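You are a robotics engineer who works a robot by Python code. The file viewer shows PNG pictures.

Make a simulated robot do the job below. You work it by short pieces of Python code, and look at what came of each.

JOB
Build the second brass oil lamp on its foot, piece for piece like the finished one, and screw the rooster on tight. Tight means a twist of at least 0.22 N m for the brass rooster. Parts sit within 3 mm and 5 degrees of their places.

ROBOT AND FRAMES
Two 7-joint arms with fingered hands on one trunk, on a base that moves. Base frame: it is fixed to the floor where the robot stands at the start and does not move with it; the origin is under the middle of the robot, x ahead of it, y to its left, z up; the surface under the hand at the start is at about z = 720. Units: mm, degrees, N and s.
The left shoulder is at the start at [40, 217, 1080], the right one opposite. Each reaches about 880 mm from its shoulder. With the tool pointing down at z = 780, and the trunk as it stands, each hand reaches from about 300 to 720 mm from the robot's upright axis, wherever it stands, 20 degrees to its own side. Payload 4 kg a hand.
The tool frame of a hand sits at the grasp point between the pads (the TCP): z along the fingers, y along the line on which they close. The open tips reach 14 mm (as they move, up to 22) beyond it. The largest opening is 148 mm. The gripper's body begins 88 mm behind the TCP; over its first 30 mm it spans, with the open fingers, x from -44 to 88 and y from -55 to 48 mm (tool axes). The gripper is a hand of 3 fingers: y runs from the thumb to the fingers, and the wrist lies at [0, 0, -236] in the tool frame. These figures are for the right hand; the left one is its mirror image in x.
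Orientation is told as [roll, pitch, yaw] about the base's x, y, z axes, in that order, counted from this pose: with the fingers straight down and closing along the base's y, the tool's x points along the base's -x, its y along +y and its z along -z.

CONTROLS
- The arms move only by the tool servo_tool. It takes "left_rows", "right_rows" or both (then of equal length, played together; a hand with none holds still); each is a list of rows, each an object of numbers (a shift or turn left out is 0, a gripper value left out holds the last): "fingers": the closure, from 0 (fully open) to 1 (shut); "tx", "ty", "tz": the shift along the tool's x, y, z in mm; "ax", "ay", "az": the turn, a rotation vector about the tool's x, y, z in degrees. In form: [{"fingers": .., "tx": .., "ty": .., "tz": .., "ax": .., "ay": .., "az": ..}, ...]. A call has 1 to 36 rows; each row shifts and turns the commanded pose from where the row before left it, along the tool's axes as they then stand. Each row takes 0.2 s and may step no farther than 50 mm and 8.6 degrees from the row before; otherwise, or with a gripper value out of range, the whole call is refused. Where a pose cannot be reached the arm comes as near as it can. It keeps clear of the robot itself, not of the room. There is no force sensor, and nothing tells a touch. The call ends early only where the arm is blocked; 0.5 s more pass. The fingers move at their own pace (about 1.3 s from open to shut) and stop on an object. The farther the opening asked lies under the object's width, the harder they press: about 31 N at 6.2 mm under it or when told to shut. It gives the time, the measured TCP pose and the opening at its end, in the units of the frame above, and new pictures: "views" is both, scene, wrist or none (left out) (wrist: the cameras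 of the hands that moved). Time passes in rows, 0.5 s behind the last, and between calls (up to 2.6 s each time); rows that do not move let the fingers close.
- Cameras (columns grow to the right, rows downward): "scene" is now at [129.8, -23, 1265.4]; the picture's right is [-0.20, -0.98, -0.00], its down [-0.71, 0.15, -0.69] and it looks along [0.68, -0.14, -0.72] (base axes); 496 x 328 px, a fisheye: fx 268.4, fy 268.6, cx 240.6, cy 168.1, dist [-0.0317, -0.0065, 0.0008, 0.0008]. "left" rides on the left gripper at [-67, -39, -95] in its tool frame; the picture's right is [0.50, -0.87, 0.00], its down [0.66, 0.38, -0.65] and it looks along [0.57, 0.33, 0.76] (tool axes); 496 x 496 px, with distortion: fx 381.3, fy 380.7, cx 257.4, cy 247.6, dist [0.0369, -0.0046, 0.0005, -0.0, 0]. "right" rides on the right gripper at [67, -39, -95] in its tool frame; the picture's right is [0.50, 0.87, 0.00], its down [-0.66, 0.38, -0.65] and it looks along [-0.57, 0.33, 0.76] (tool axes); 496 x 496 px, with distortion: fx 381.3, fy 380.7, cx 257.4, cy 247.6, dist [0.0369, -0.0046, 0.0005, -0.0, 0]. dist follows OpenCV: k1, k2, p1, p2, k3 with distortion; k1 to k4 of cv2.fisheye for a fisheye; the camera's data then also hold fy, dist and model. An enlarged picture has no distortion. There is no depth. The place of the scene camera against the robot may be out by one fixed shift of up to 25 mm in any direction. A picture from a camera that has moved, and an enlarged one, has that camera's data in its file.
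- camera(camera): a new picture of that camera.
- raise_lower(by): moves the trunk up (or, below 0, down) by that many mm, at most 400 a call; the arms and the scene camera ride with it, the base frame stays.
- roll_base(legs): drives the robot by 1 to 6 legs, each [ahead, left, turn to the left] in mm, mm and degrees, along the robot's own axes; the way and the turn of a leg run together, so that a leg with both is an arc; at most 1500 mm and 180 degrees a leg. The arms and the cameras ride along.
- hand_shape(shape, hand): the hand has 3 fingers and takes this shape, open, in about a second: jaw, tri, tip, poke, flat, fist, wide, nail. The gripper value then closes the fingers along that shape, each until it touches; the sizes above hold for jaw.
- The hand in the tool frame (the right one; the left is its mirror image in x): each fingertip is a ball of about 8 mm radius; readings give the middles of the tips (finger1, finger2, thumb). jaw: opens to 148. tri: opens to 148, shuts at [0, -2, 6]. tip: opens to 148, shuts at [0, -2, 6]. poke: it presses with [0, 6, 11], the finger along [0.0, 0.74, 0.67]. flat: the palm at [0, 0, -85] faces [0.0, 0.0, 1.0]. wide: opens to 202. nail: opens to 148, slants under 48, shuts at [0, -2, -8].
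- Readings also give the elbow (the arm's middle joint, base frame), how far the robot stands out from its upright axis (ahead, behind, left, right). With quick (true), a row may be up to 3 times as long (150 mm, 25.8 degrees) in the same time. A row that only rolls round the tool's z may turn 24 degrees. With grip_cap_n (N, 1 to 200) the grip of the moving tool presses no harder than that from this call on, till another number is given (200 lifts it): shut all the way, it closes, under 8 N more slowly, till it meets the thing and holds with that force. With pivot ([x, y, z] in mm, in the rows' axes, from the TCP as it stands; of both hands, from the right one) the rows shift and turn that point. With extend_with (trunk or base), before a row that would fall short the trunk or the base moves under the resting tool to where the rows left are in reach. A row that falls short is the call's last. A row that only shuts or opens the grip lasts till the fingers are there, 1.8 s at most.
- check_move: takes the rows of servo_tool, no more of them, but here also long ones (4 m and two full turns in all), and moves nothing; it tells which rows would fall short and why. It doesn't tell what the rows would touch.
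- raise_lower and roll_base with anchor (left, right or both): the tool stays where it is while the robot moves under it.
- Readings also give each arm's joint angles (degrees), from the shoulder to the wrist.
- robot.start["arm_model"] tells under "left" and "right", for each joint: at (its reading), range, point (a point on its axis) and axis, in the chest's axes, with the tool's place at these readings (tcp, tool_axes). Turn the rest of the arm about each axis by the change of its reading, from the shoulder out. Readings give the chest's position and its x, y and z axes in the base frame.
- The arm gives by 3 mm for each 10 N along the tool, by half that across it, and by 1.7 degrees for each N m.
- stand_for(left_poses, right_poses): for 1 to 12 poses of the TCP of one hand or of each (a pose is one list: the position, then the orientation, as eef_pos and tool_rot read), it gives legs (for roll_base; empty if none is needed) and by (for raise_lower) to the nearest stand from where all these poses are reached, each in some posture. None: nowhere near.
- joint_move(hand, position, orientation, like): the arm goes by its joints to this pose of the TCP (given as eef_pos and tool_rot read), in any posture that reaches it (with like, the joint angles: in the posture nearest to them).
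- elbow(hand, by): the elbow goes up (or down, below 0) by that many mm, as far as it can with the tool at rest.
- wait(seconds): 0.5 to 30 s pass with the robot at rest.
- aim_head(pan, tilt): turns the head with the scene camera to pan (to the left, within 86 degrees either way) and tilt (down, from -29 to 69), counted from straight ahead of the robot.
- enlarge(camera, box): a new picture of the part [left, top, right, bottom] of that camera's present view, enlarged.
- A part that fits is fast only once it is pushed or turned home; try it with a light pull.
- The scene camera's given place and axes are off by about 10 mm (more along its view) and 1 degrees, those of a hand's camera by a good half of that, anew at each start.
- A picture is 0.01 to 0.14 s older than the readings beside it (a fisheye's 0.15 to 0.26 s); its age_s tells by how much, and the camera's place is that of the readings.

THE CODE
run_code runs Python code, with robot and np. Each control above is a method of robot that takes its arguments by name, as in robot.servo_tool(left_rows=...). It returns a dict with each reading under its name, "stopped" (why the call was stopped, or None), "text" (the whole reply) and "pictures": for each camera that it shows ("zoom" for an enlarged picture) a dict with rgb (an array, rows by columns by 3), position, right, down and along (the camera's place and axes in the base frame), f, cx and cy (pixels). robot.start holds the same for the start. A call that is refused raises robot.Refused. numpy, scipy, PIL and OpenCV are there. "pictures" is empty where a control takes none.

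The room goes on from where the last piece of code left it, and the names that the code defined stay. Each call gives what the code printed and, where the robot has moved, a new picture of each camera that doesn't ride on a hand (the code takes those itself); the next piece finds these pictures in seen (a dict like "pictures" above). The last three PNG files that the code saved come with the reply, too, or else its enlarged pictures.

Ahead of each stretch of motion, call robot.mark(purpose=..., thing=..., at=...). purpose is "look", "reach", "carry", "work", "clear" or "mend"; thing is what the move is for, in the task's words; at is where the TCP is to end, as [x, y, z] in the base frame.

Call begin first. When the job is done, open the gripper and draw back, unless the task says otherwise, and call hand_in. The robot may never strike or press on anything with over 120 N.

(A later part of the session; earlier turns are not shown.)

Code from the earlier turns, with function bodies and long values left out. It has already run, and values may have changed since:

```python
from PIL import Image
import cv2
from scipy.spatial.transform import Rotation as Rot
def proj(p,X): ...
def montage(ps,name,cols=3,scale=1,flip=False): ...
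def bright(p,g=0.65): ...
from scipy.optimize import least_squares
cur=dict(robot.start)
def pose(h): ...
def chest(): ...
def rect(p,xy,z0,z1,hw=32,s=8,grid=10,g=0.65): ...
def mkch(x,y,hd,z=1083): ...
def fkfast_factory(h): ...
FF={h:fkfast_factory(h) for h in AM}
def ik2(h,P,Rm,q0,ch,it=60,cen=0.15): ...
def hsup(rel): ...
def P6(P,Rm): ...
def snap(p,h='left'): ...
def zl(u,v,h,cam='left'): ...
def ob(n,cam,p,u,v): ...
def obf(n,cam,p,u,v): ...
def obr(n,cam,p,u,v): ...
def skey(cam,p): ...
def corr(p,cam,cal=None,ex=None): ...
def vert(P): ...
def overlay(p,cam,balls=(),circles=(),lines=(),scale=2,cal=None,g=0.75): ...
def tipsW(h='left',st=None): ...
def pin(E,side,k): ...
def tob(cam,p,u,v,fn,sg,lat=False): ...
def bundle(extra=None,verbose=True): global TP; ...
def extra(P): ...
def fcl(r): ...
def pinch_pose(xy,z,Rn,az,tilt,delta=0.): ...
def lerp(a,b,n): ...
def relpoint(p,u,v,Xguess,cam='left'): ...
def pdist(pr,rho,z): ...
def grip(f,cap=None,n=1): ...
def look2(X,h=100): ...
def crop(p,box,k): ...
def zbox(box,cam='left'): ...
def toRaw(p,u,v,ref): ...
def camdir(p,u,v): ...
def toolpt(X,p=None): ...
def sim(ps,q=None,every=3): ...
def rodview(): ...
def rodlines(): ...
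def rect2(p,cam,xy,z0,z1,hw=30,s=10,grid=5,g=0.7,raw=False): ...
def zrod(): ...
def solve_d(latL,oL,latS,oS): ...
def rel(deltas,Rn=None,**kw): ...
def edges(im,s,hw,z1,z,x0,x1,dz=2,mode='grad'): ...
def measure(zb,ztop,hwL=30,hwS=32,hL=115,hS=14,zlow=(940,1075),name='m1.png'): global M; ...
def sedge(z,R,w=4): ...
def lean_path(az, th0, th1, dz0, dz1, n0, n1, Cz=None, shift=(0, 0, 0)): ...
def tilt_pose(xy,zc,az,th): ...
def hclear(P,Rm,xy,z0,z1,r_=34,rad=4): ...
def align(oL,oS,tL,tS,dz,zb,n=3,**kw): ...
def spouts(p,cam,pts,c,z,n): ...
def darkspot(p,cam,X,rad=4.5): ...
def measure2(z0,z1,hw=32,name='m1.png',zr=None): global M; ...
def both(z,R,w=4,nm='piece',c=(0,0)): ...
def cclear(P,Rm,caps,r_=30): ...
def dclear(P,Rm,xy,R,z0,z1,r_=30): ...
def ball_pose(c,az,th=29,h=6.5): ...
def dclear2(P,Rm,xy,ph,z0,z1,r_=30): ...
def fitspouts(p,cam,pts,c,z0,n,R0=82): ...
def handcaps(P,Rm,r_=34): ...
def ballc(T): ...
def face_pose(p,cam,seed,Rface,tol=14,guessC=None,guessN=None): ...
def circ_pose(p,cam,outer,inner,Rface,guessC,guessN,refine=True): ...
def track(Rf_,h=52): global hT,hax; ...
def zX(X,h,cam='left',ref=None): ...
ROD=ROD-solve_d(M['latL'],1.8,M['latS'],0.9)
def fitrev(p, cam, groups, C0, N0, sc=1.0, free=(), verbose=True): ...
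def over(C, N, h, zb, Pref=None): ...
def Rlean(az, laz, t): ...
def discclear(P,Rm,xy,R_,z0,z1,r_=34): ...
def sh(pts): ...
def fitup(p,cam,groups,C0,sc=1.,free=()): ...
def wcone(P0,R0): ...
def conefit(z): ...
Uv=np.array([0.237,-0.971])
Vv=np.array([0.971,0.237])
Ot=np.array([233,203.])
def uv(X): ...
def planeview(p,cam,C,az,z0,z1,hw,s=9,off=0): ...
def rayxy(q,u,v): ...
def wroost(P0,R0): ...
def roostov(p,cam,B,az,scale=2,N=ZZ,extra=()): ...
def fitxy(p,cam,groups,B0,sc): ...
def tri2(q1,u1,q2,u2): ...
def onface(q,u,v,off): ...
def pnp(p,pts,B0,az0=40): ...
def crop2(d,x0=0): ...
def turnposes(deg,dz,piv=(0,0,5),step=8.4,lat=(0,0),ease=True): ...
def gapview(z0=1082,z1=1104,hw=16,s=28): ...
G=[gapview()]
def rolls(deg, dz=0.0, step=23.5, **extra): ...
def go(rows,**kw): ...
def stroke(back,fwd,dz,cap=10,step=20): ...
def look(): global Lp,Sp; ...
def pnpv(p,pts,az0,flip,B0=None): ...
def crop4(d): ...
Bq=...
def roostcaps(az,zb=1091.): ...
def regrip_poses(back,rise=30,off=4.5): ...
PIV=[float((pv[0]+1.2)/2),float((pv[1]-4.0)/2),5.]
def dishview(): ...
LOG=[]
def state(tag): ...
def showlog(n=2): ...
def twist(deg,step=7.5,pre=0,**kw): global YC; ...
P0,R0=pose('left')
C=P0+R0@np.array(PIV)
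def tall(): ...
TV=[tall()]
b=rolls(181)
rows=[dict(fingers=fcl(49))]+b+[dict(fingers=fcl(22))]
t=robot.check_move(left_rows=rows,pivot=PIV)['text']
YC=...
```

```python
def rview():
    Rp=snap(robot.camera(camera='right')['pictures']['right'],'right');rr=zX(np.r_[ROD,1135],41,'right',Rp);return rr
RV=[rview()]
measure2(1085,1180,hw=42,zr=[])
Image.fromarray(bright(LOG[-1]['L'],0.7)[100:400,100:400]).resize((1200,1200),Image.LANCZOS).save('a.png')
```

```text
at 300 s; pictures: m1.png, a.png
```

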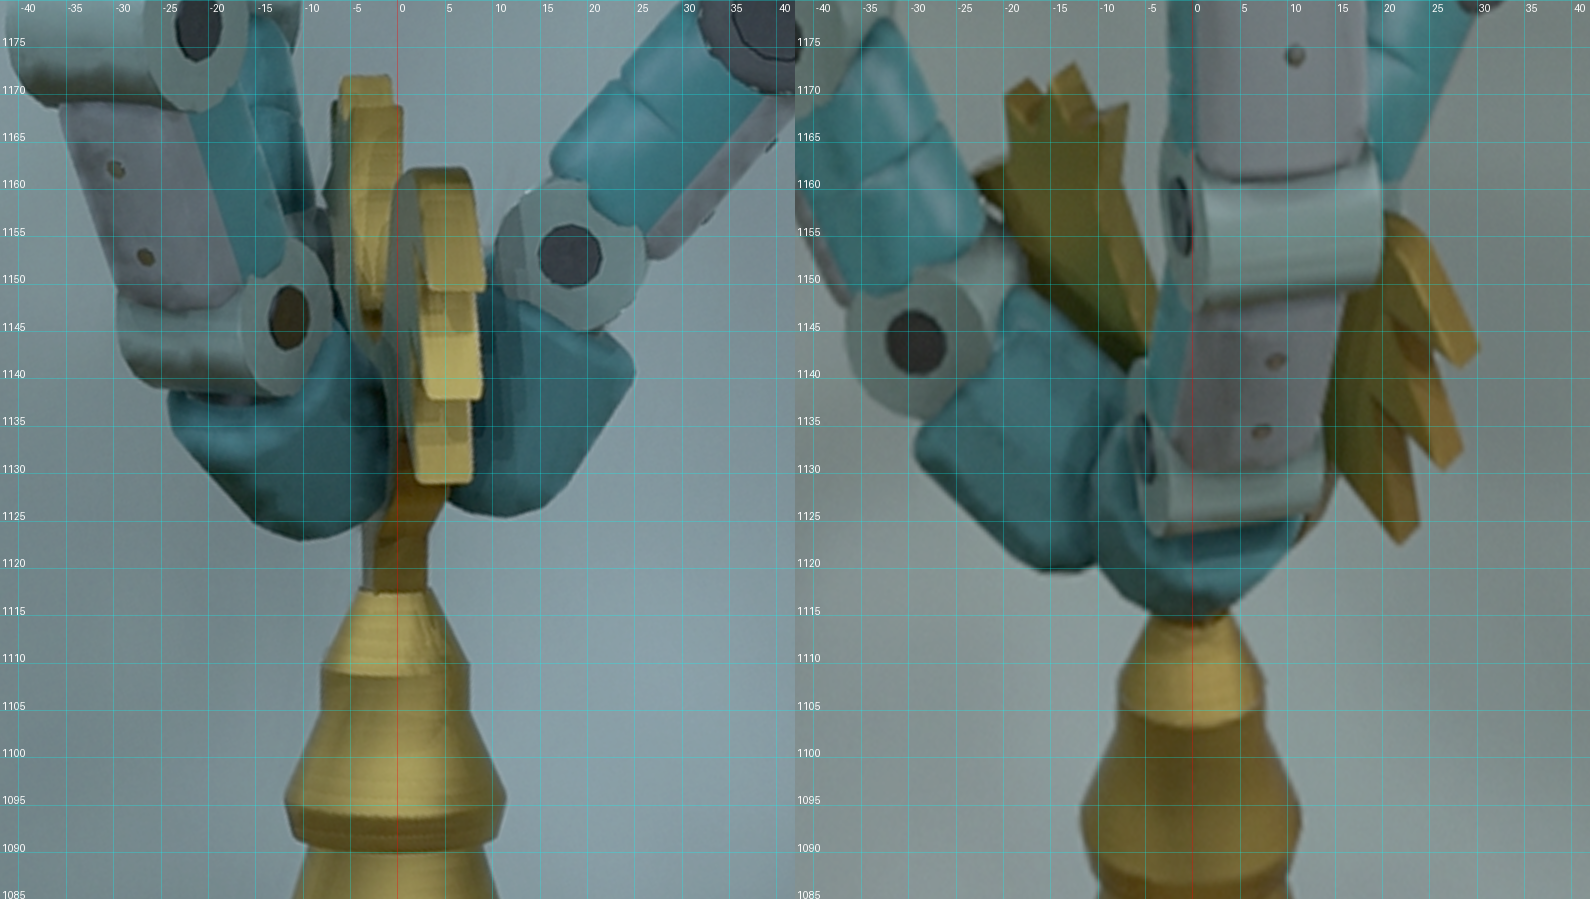

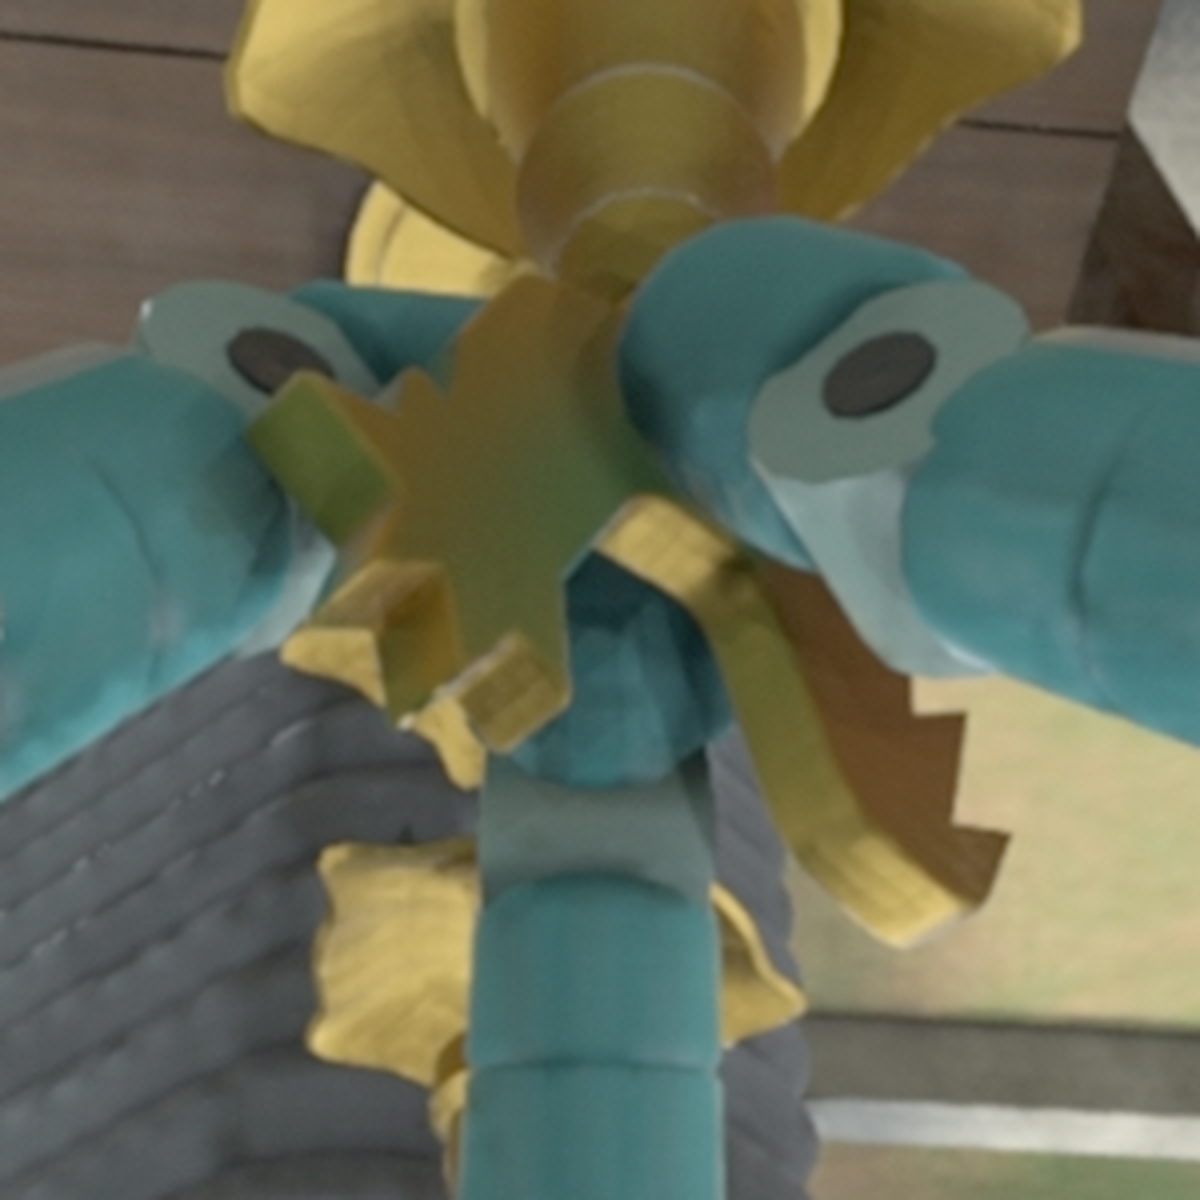

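```python
def showall():
    a=[rect(corr(x,'right'),ROD,1105,1180,32,9,5,0.6) for x in RV[-2:]]
    ims=[np.array(Image.fromarray(bright(LOG[-1]['L'],0.7)[0:400,100:400]).resize((506,675),Image.LANCZOS))]
    montage(a+ims+[np.array(Image.fromarray(x['D']).resize((576,576),Image.LANCZOS)) for x in LOG[-2:]],'a.png',3)
twist(10,step=3.4);RV.append(rview());showall()
```

```text
left pos [700.1, -318.4, 1138.3] rot [0.1, 0.0, 38.1] open 5.2 q [130.3, 53.6, -114.6, 88.0, -110.7, 123.9, -31.0] elbow [551.8, -82.6, 1315.8] stopped None t 301.0
38 cmd 37.7 read 38.1 lag 0.40 [[-1.1, 6.0, 4.0], [6.7, 2.4, 4.8], [-0.8, -10.7, 5.7]] 5.2
at 301 s; pictures: scene, a.png
```

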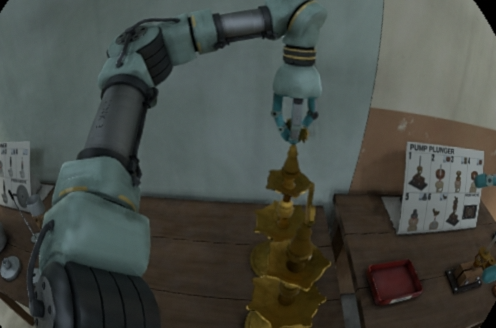

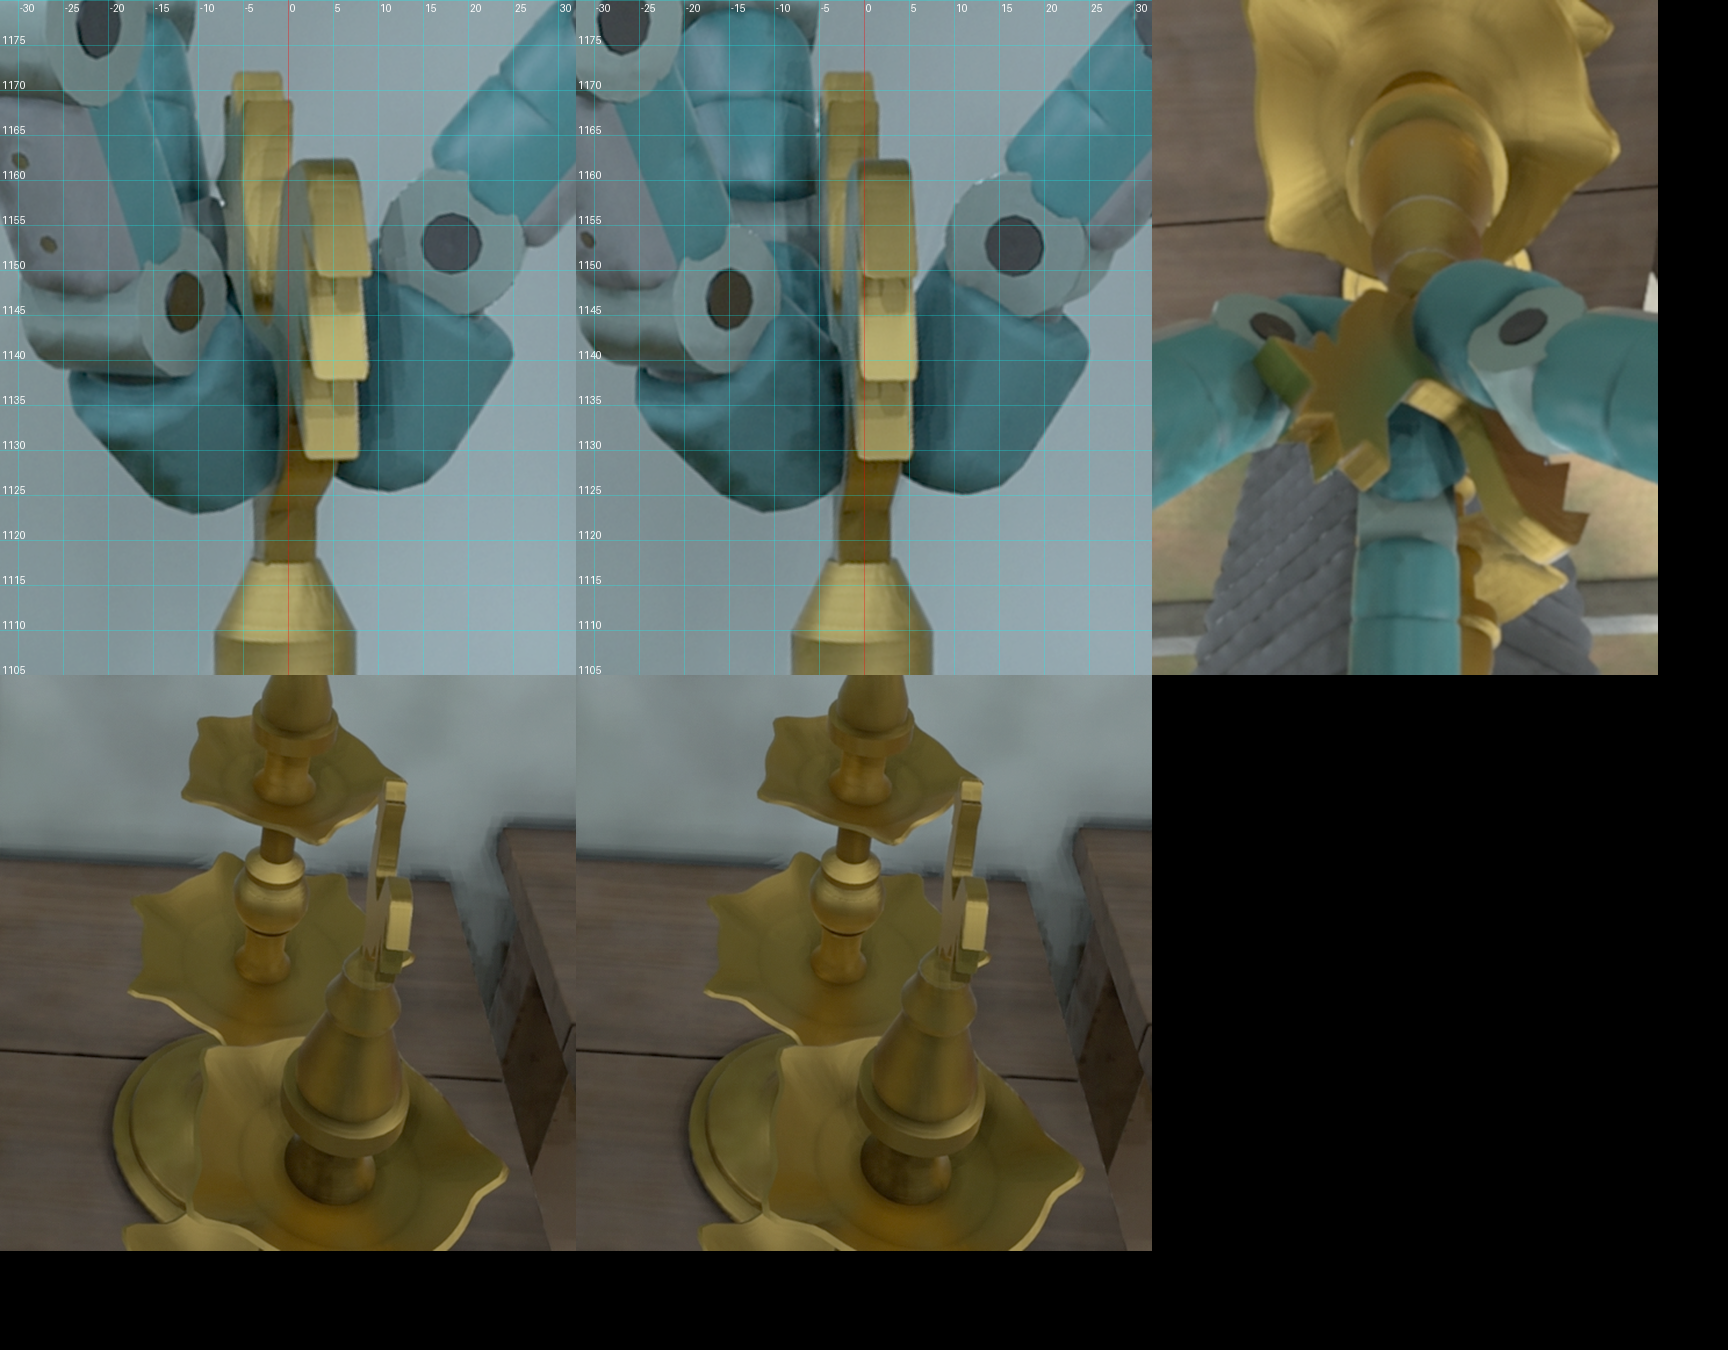

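```python
twist(10,step=3.4);RV.append(rview());showall()
```

```text
left pos [700.5, -318.5, 1137.4] rot [0.0, 0.0, 27.9] open 5.1 q [130.8, 53.4, -115.4, 87.8, -110.0, 123.2, -41.1] elbow [552.3, -85.0, 1317.7] stopped None t 302.0
28 cmd 27.7 read 27.9 lag 0.20 [[-1.1, 6.0, 4.0], [6.7, 2.4, 4.8], [-0.8, -10.7, 5.7]] 5.1
at 302 s; pictures: scene, a.png
```

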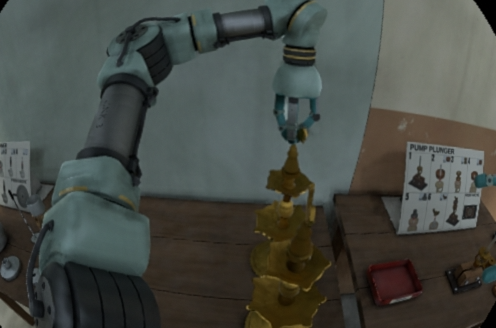

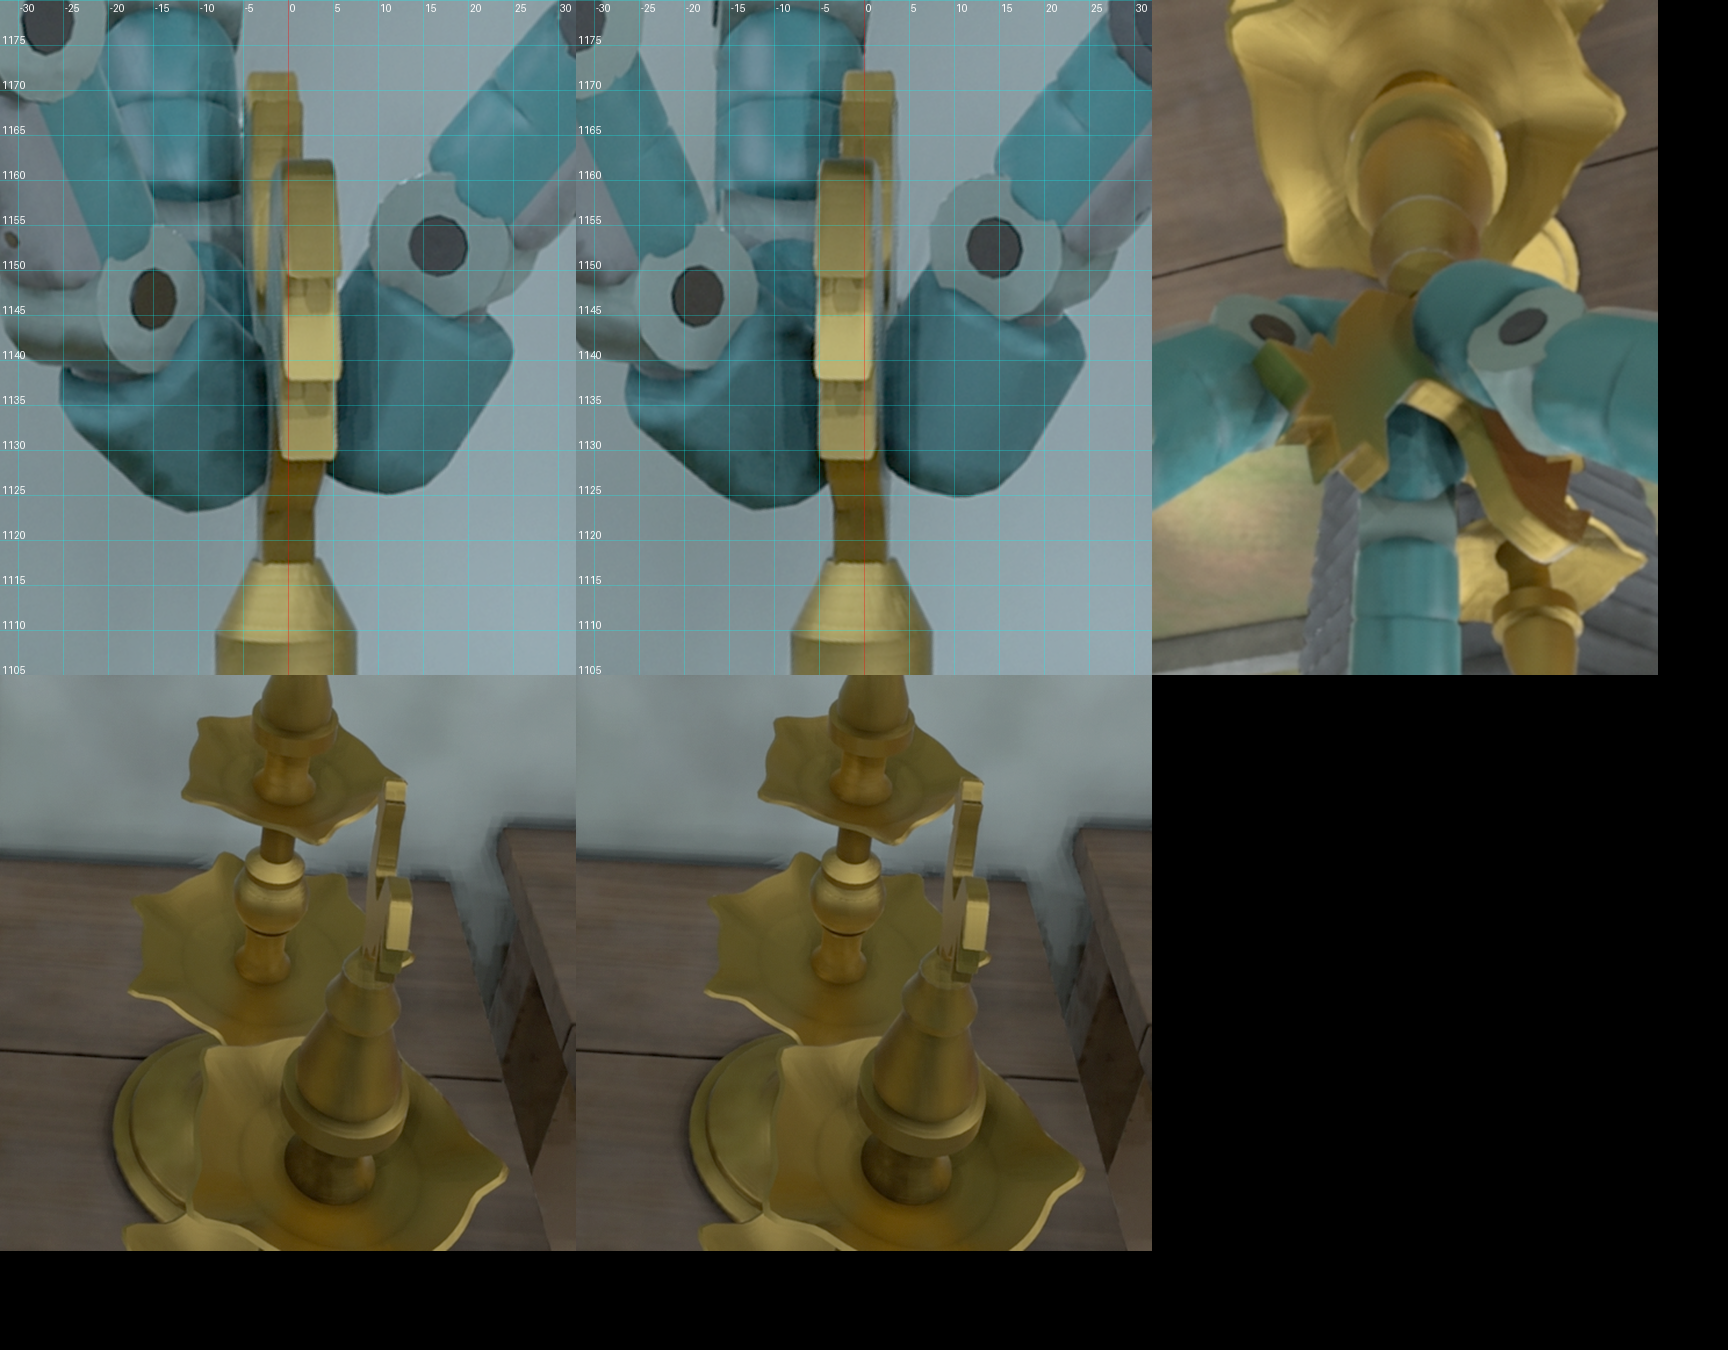

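```python
def topview(p,z=720.5,half=420,s=1.0):
    q=corr(p,'left');xs=np.arange(-half,half,1/s);X=np.stack(np.meshgrid(ROD[0]+xs,ROD[1]+xs),-1);X=np.concatenate([X,np.full(X.shape[:2]+(1,),z)],-1)
    d=X.reshape(-1,3)-q['position'];fr=(d@q['along'])/np.linalg.norm(d,axis=1)
    uvp=proj(q,X.reshape(-1,3));ok=(fr>0.72)&(uvp.min(1)>3)&(uvp.max(1)<492);uvp=np.where(ok[:,None],uvp,-10).reshape(X.shape[:2]+(2,)).astype(np.float32)
    im=cv2.remap(p['rgb'],uvp[...,0],uvp[...,1],cv2.INTER_CUBIC)
    t=np.stack([(X[...,:2]-Ot)@Uv,(X[...,:2]-Ot)@Vv],-1)
    f=im.astype(float);wood=(f[...,0]>f[...,2]*1.05)&(f[...,0]<f[...,2]*1.55)&(f[...,1]<f[...,0]*0.97)
    return im,ok.reshape(X.shape[:2]),wood,t
tv=[topview(x['L']) for x in LOG]
print([x['tag'] for x in LOG])
montage([np.clip(x[0]*1.5,0,255).astype(np.uint8)[::-1] for x in tv],'a.png',4,scale=0.58)
```

```text
['start', '-34', '-64', '-98', 'regrip', '48', '38', '28']
at 302 s; pictures: a.png
```

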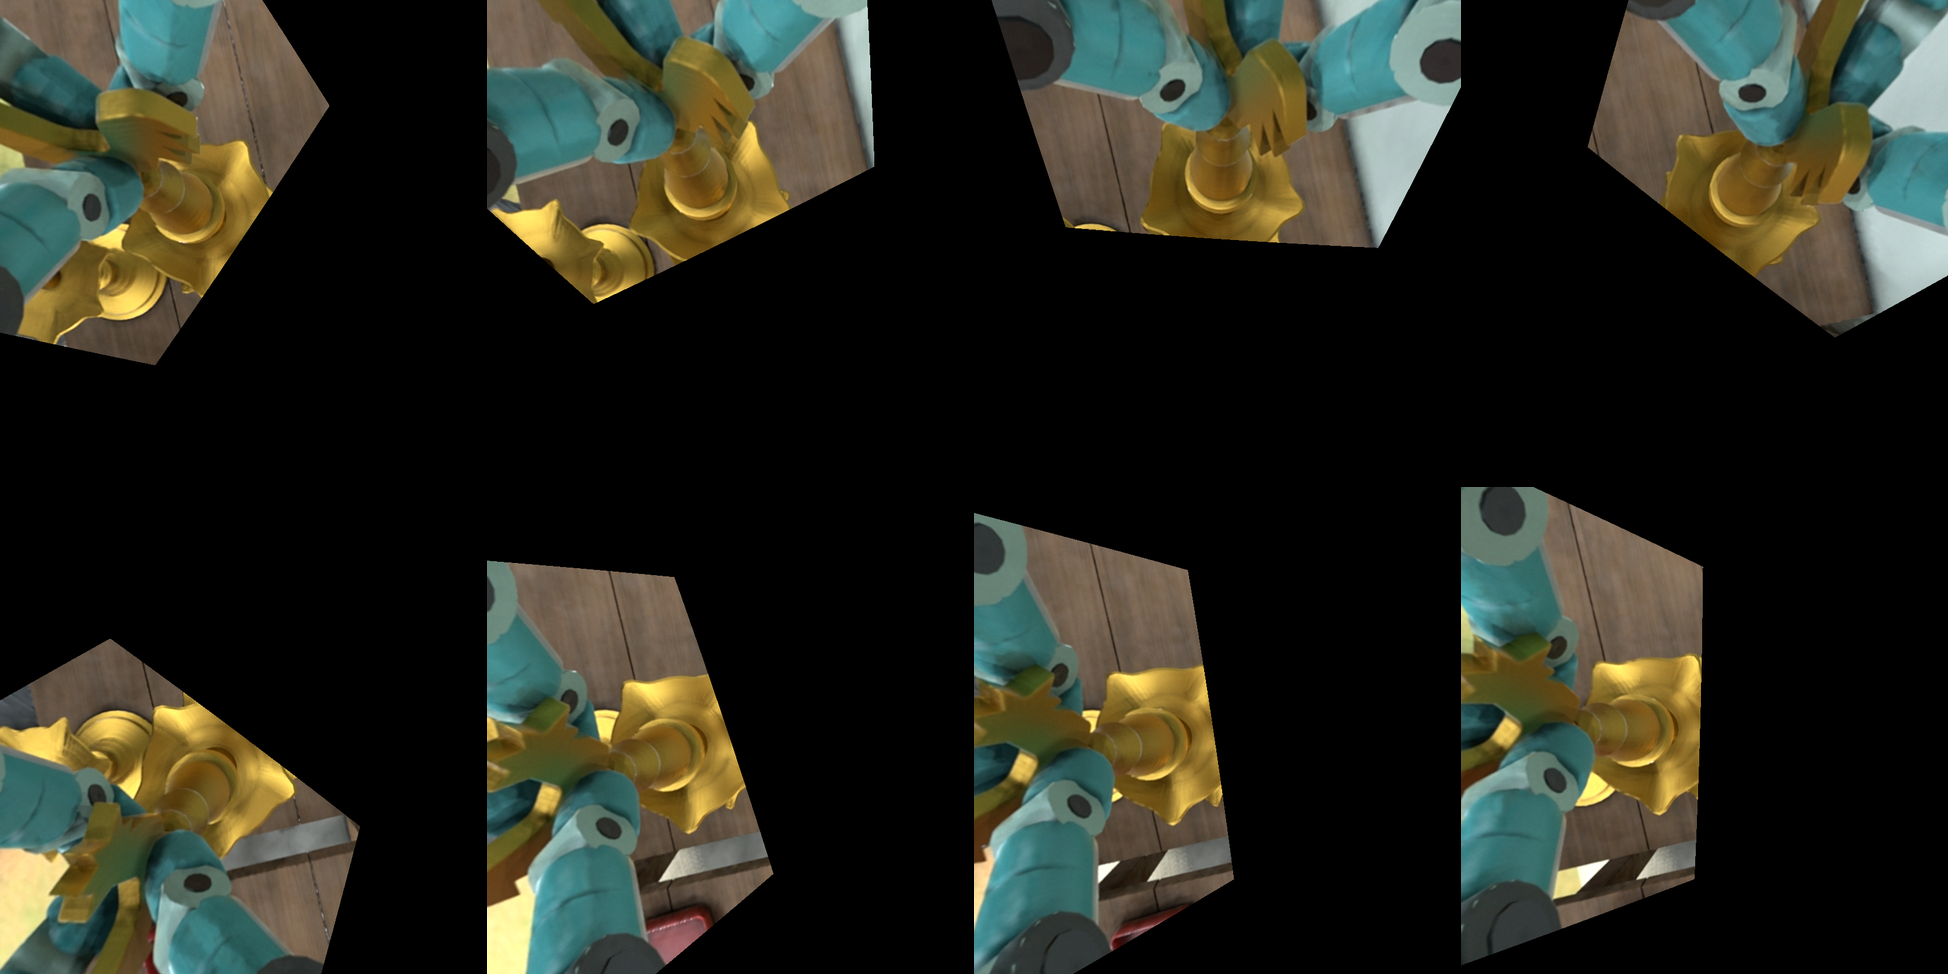

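```python
def seam(x,v0=None,verbose=True):
    p=x['L'];q=corr(p,'left');g=p['rgb'].astype(np.float32);pts=[]
    vs=np.arange(250,330,0.25) if v0 is None else np.arange(v0-8,v0+8,0.2)
    for u in np.arange(60,745,4.):
        X=np.c_[Ot+Uv*u+np.outer(vs,Vv),np.full(len(vs),720.5)];d=X-q['position']
        if ((d@q['along'])/np.linalg.norm(d,axis=1)).min()<0.72: continue
        uvp=proj(q,X).astype(np.float32)
        if uvp.min()<3 or uvp.max()>492: continue
        c=cv2.remap(g,uvp[None,:,0],uvp[None,:,1],cv2.INTER_CUBIC)[0];e=np.r_[c[:12],c[-12:]]
        if not((e[:,0]>e[:,2]*1.03).all() and (e[:,0]<e[:,2]*1.6).all()): continue
        l=c.mean(1);b=np.linspace(l[:12].mean(),l[-12:].mean(),len(l));w=np.clip(b-l-0.1*b,0,None)
        if (w/b).max()<0.12: continue
        pts.append((u,(w*vs).sum()/w.sum()))
    pts=np.array(pts)
    if v0 is None: return np.median(pts[:,1])
    s=least_squares(lambda a:a[0]+a[1]*(pts[:,0]-450)-pts[:,1],[v0,0],loss='soft_l1',f_scale=0.15)
    ang=np.degrees(s.x[1]);lag=((x['yaw']-x['yc']+180)%360-180)-ang
    print('%-7s n %3d u %3.0f-%3.0f v %.1f seam %.3f  read-cmd %.2f  true-cmd(+const) %.2f  mad %.2f'%(x['tag'],len(pts),pts[:,0].min(),pts[:,0].max(),s.x[0],ang,(x['yaw']-x['yc']+180)%360-180,lag,np.median(np.abs(s.fun))));return lag
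V0=seam(LOG[6]);print(V0)
for x in LOG:
    try: seam(x,V0)
    except Exception as e: print(x['tag'],e)
```

```text
Traceback (most recent call last):
  File "code176", line 19, in <module>
    V0=seam(LOG[6]);print(V0)
  File "code176", line 15, in seam
    if v0 is None: return np.median(pts[:,1])
                                    ~~~^^^^^
IndexError: too many indices for array: array is 1-dimensional, but 2 were indexed
at 302 s; pictures: none, as the robot has not moved
```

```python
Xs=np.array([ROD[0]+((1093-974)/0.58-420),ROD[1]+420-(550-487)/0.58,0]);print(uv(Xs));V0=uv(Xs)[1]
for x in LOG:
    try: seam(x,V0)
    except Exception as e: print(x['tag'],e)
```

```text
[268.3 194.4]
start   n  42 u  60-664 v 191.1 seam -0.709  read-cmd 0.10  true-cmd(+const) 0.81  mad 0.22
-34     n   7 u 448-472 v 191.3 seam -0.812  read-cmd -0.20  true-cmd(+const) 0.61  mad 0.06
-64     n  15 u  60-368 v 188.8 seam -0.668  read-cmd 0.10  true-cmd(+const) 0.77  mad 0.04
-98 too many indices for array: array is 1-dimensional, but 2 were indexed
regrip too many indices for array: array is 1-dimensional, but 2 were indexed
48      n  30 u 312-436 v 189.8 seam -0.413  read-cmd 0.10  true-cmd(+const) 0.51  mad 0.10
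38      n  50 u 264-460 v 190.2 seam -0.664  read-cmd 0.40  true-cmd(+const) 1.06  mad 0.05
28      n  67 u 196-460 v 190.7 seam -0.498  read-cmd 0.20  true-cmd(+const) 0.70  mad 0.08
at 302 s; pictures: none, as the robot has not moved
```

```python
for x in LOG:
    st=x['L']['state'];A=np.array(st['chest axes']);c,A=chest() if False else (None,None)
    p,r,PP,AA=FF['left'](np.array(x['q'],float));Rw=chest()[1]@r
    yj=np.degrees(np.arctan2(Rw[1,1],Rw[0,1]))-90
    rt=np.array(x['L']['right']);yc_=np.degrees(np.arctan2(rt[1],rt[0]))
    w=lambda a:(a+180)%360-180
    print(x['tag'],'read %.2f'%w(x['yaw']-x['yc']),'joints %.2f'%w(yj-x['yc']),'cam %.2f'%w(yc_-x['yc']+120),st['robot x, y, heading'],np.array(st['chest axes'])[0] if not isinstance(st['chest axes'],dict) else st['chest axes'])
```

```text
start read 0.10 joints -0.04 cam -0.12 [89.7, -375.1, -32.9] [ 0.8 -0.5 -0. ]
-34 read -0.20 joints -0.22 cam -0.16 [89.7, -375.2, -32.9] [ 0.8 -0.5 -0. ]
-64 read 0.10 joints 0.11 cam 0.03 [89.7, -375.1, -32.9] [ 0.8 -0.5 -0. ]
-98 read 0.10 joints 0.05 cam 0.17 [89.7, -375.1, -32.9] [ 0.8 -0.5 -0. ]
regrip read -0.10 joints -0.16 cam -0.17 [89.7, -375.1, -32.9] [ 0.8 -0.5 -0. ]
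48 read 0.10 joints 0.33 cam 0.21 [89.7, -375.1, -32.9] [ 0.8 -0.5 -0. ]
38 read 0.40 joints 0.36 cam 0.26 [89.7, -375.1, -32.9] [ 0.8 -0.5 -0. ]
28 read 0.20 joints 0.14 cam 0.18 [89.7, -375.1, -32.9] [ 0.8 -0.5 -0. ]
at 302 s; pictures: none, as the robot has not moved
```

```python
def lag3(x):
    p,r,PP,AA=FF['left'](np.array(x['q'],float));Rw=chest()[1]@r;yj=np.degrees(np.arctan2(Rw[1,1],Rw[0,1]))-90
    rt=np.array(x['L']['right']);w=lambda a:(a+180)%360-180
    v=[w(x['yaw']-x['yc']),w(yj-x['yc']),w(np.degrees(np.arctan2(rt[1],rt[0]))-x['yc']+120)];print('lag',np.round(v,2).tolist(),'mean %.2f'%np.mean(v))
twist(15,step=3.8);RV.append(rview());showall();lag3(LOG[-1]);seam(LOG[-1],191)
```

```text
left pos [702.5, -318.7, 1136.8] rot [-0.2, 0.0, 13.2] open 5.1 q [131.5, 53.1, -116.7, 87.6, -109.0, 122.1, -55.5] elbow [549.3, -84.2, 1319.1] stopped None t 303.1
13 cmd 12.7 read 13.2 lag 0.50 [[-1.2, 5.1, 4.4], [6.7, 2.4, 4.8], [-0.8, -10.7, 5.7]] 5.1
lag [0.5, 0.5, 0.47] mean 0.49
13      n  15 u 432-740 v 190.0 seam -0.647  read-cmd 0.50  true-cmd(+const) 1.15  mad 0.10
at 303 s; pictures: scene, a.png
```

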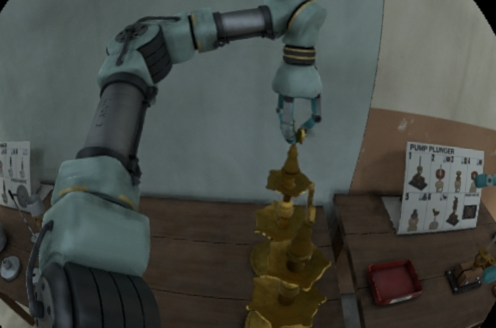

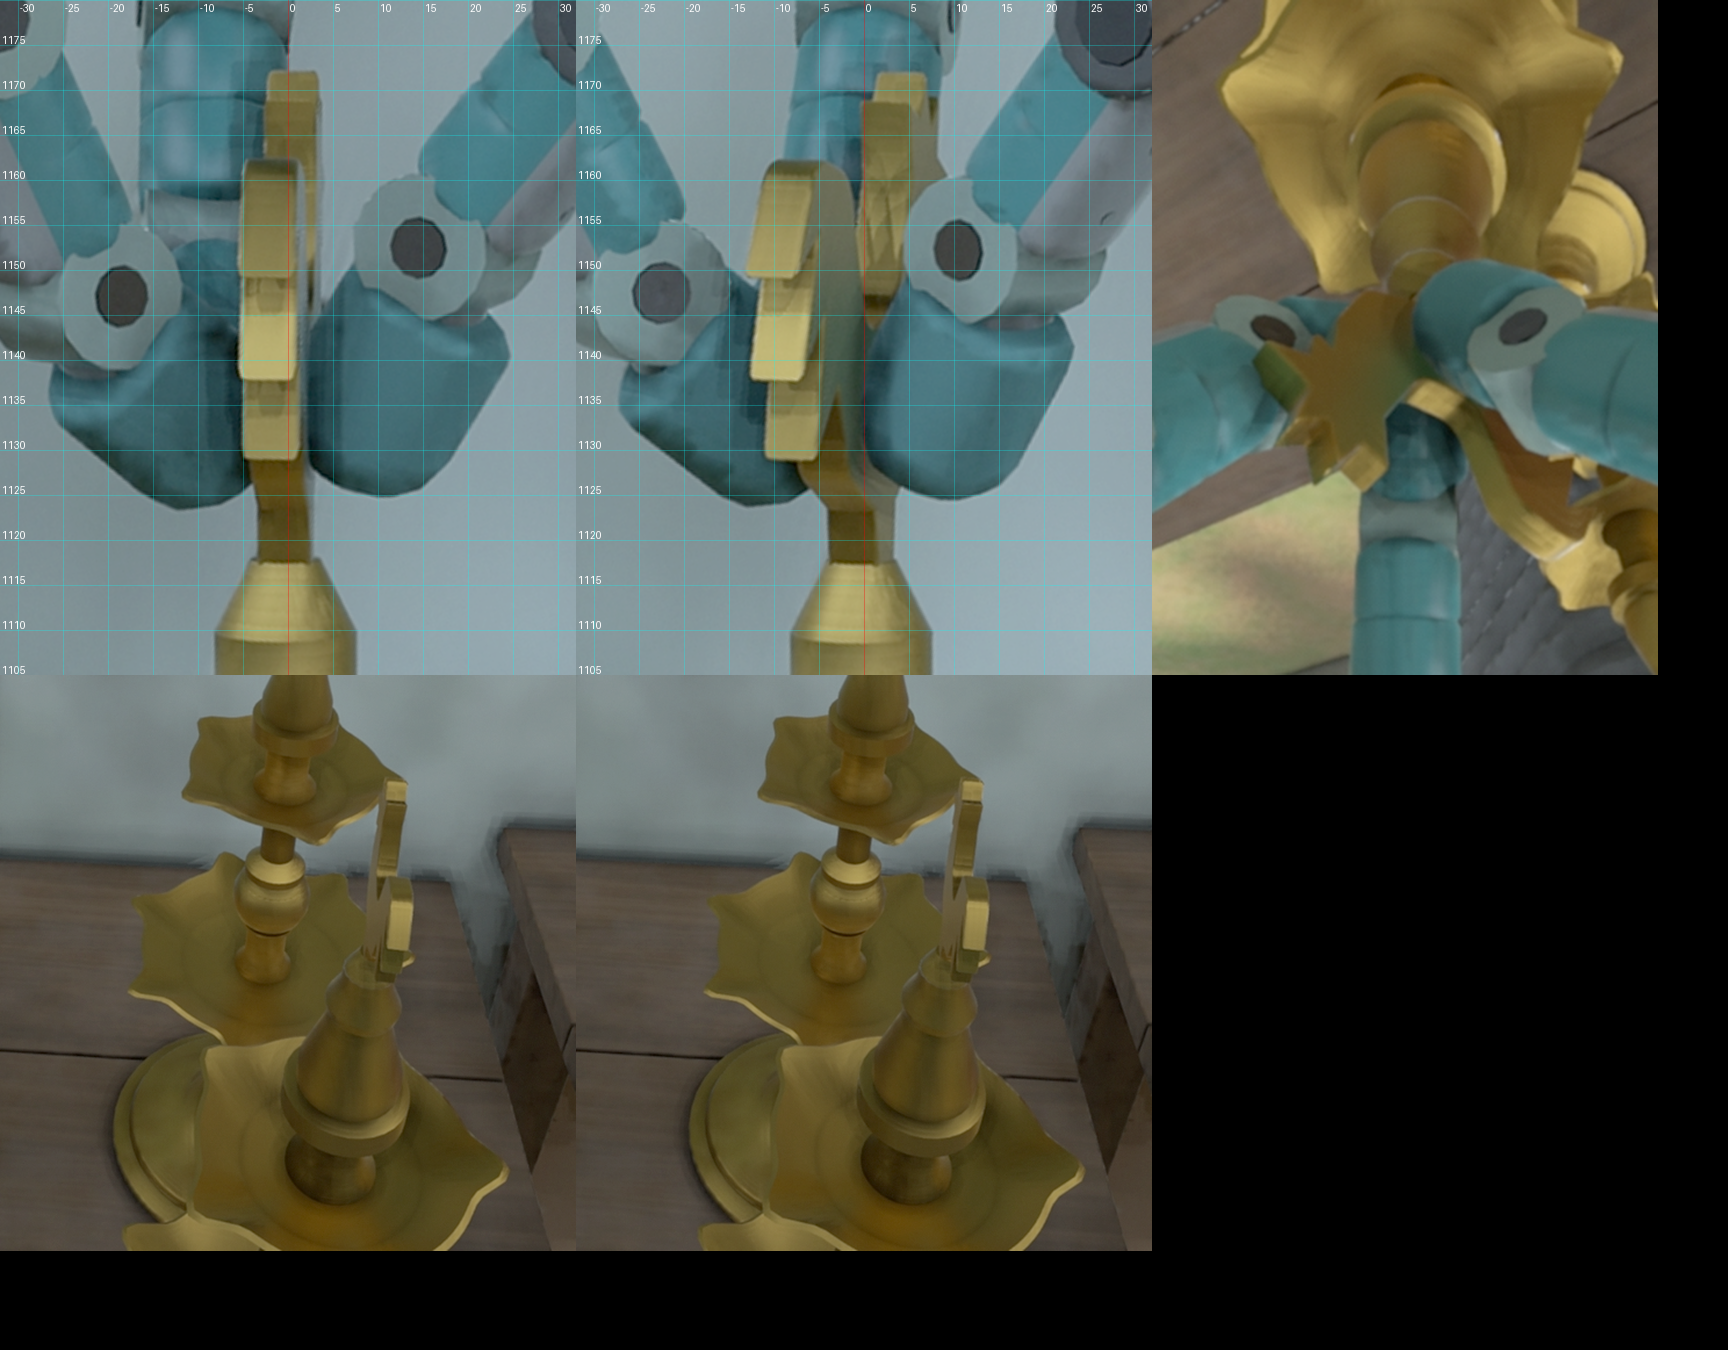

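```python
twist(15,step=3.8);RV.append(rview());showall();lag3(LOG[-1]);seam(LOG[-1],191)
```

```text
left pos [703.8, -317.3, 1138.1] rot [-0.1, 0.1, -1.9] open 4.9 q [132.1, 52.8, -118.0, 87.1, -108.0, 121.4, -70.9] elbow [548.7, -85.8, 1323.1] stopped None t 304.4
-2 cmd -2.3 read -1.9 lag 0.40 [[-1.2, 5.1, 4.4], [8.7, 0.9, 5.5], [-0.3, -12.1, 6.5]] 4.9
lag [0.4, 0.36, 0.46] mean 0.41
-2      n  19 u 668-740 v 191.2 seam -0.496  read-cmd 0.40  true-cmd(+const) 0.90  mad 0.07
at 304 s; pictures: scene, a.png
```

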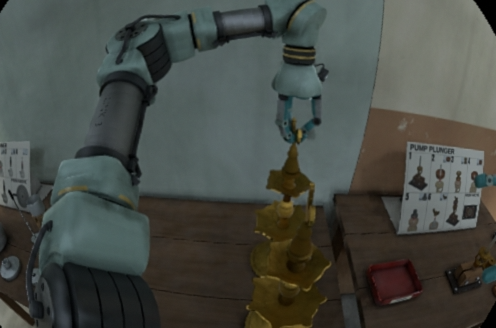

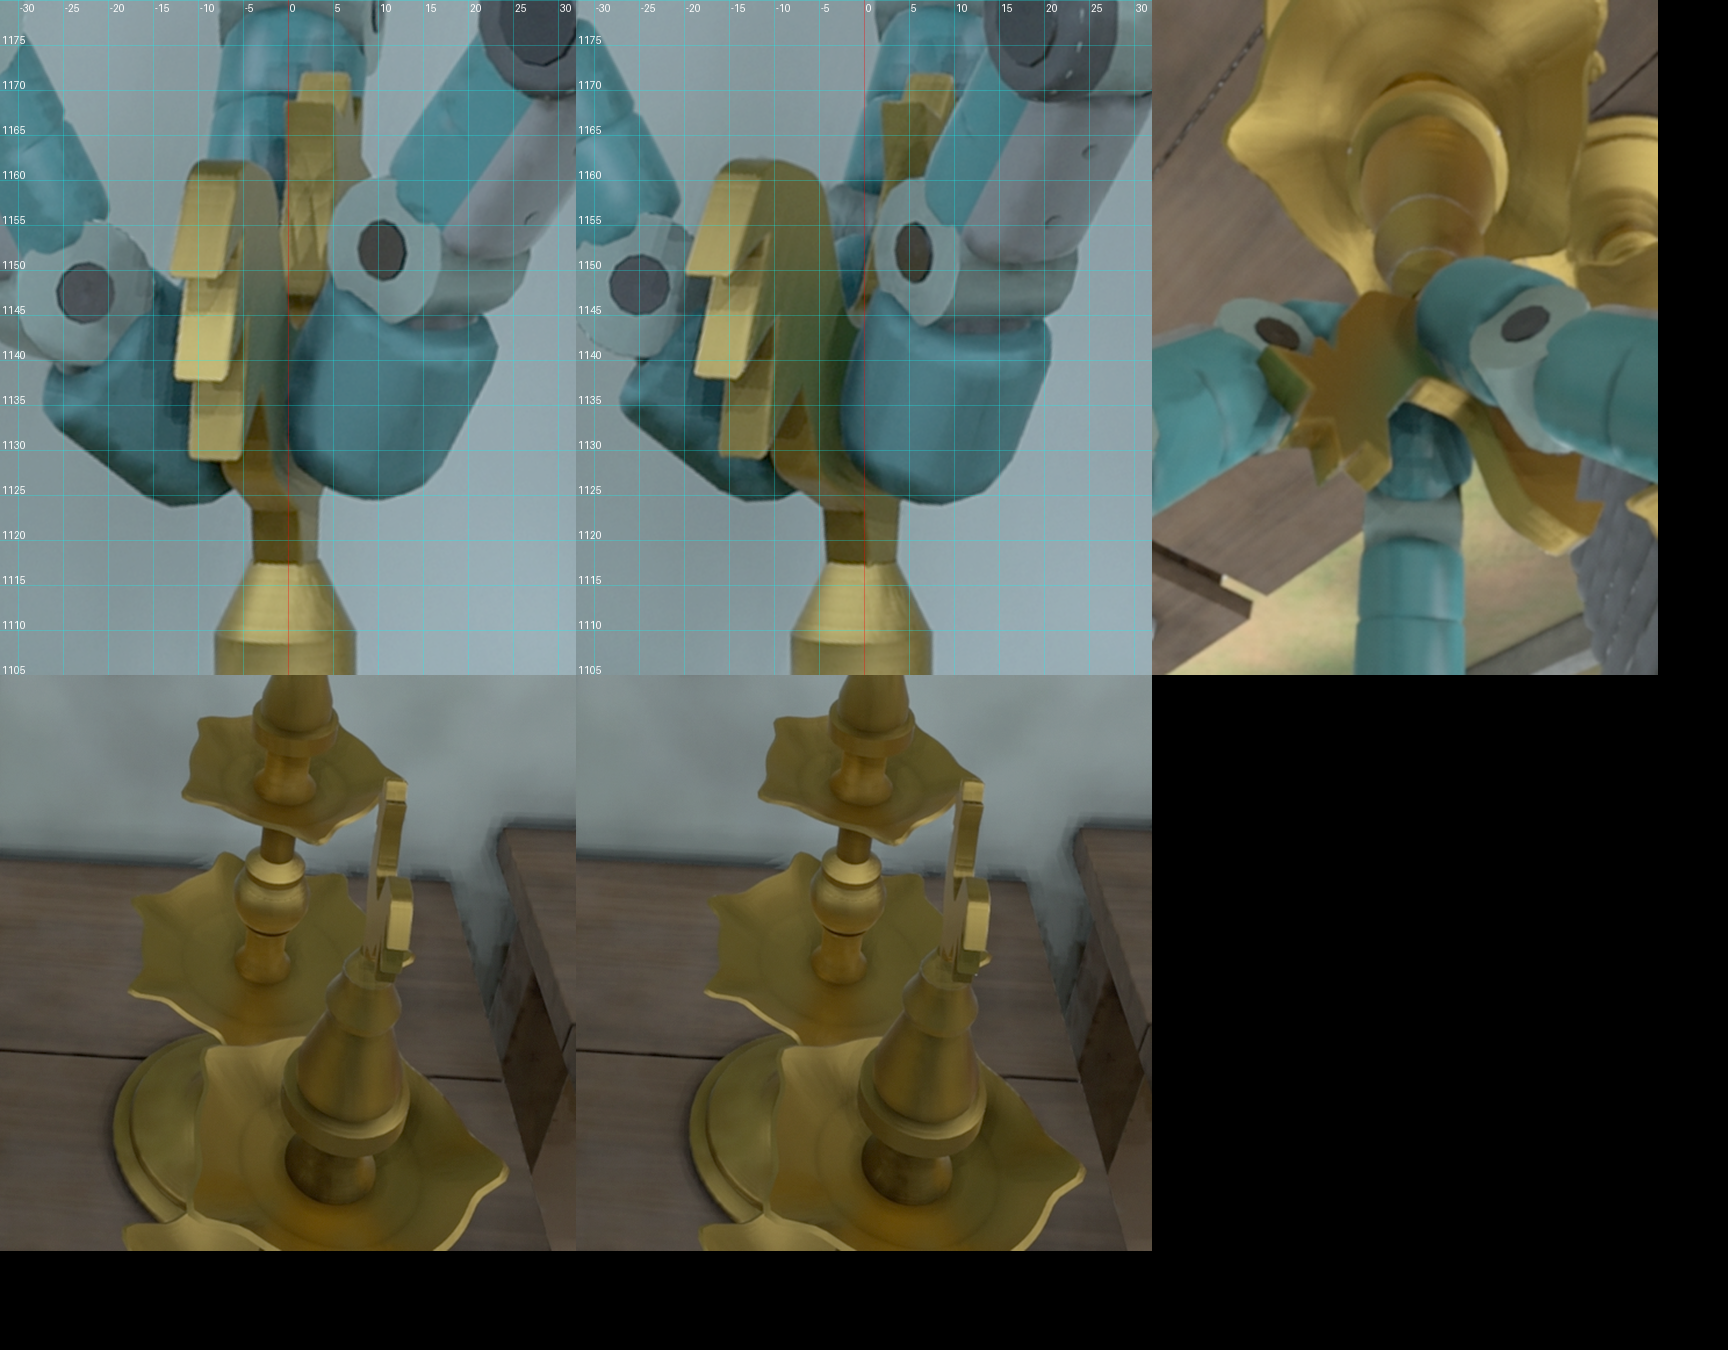

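```python
twist(20,step=4);RV.append(rview());showall();lag3(LOG[-1])
try: seam(LOG[-1],191)
except Exception as e: print(e)
```

```text
left pos [705.3, -319.3, 1138.3] rot [-0.3, -0.2, -21.8] open 5.0 q [132.8, 52.5, -119.3, 86.8, -106.7, 119.9, -90.4] elbow [549.1, -84.8, 1324.7] stopped None t 306.0
-22 cmd -22.3 read -21.8 lag 0.50 [[0.1, 5.5, 2.1], [8.7, 0.9, 5.5], [-0.3, -12.1, 6.5]] 5.0
lag [0.5, 0.5, 0.49] mean 0.50
-22     n  33 u  60-676 v 190.4 seam -0.578  read-cmd 0.50  true-cmd(+const) 1.08  mad 0.12
at 306 s; pictures: scene, a.png
```

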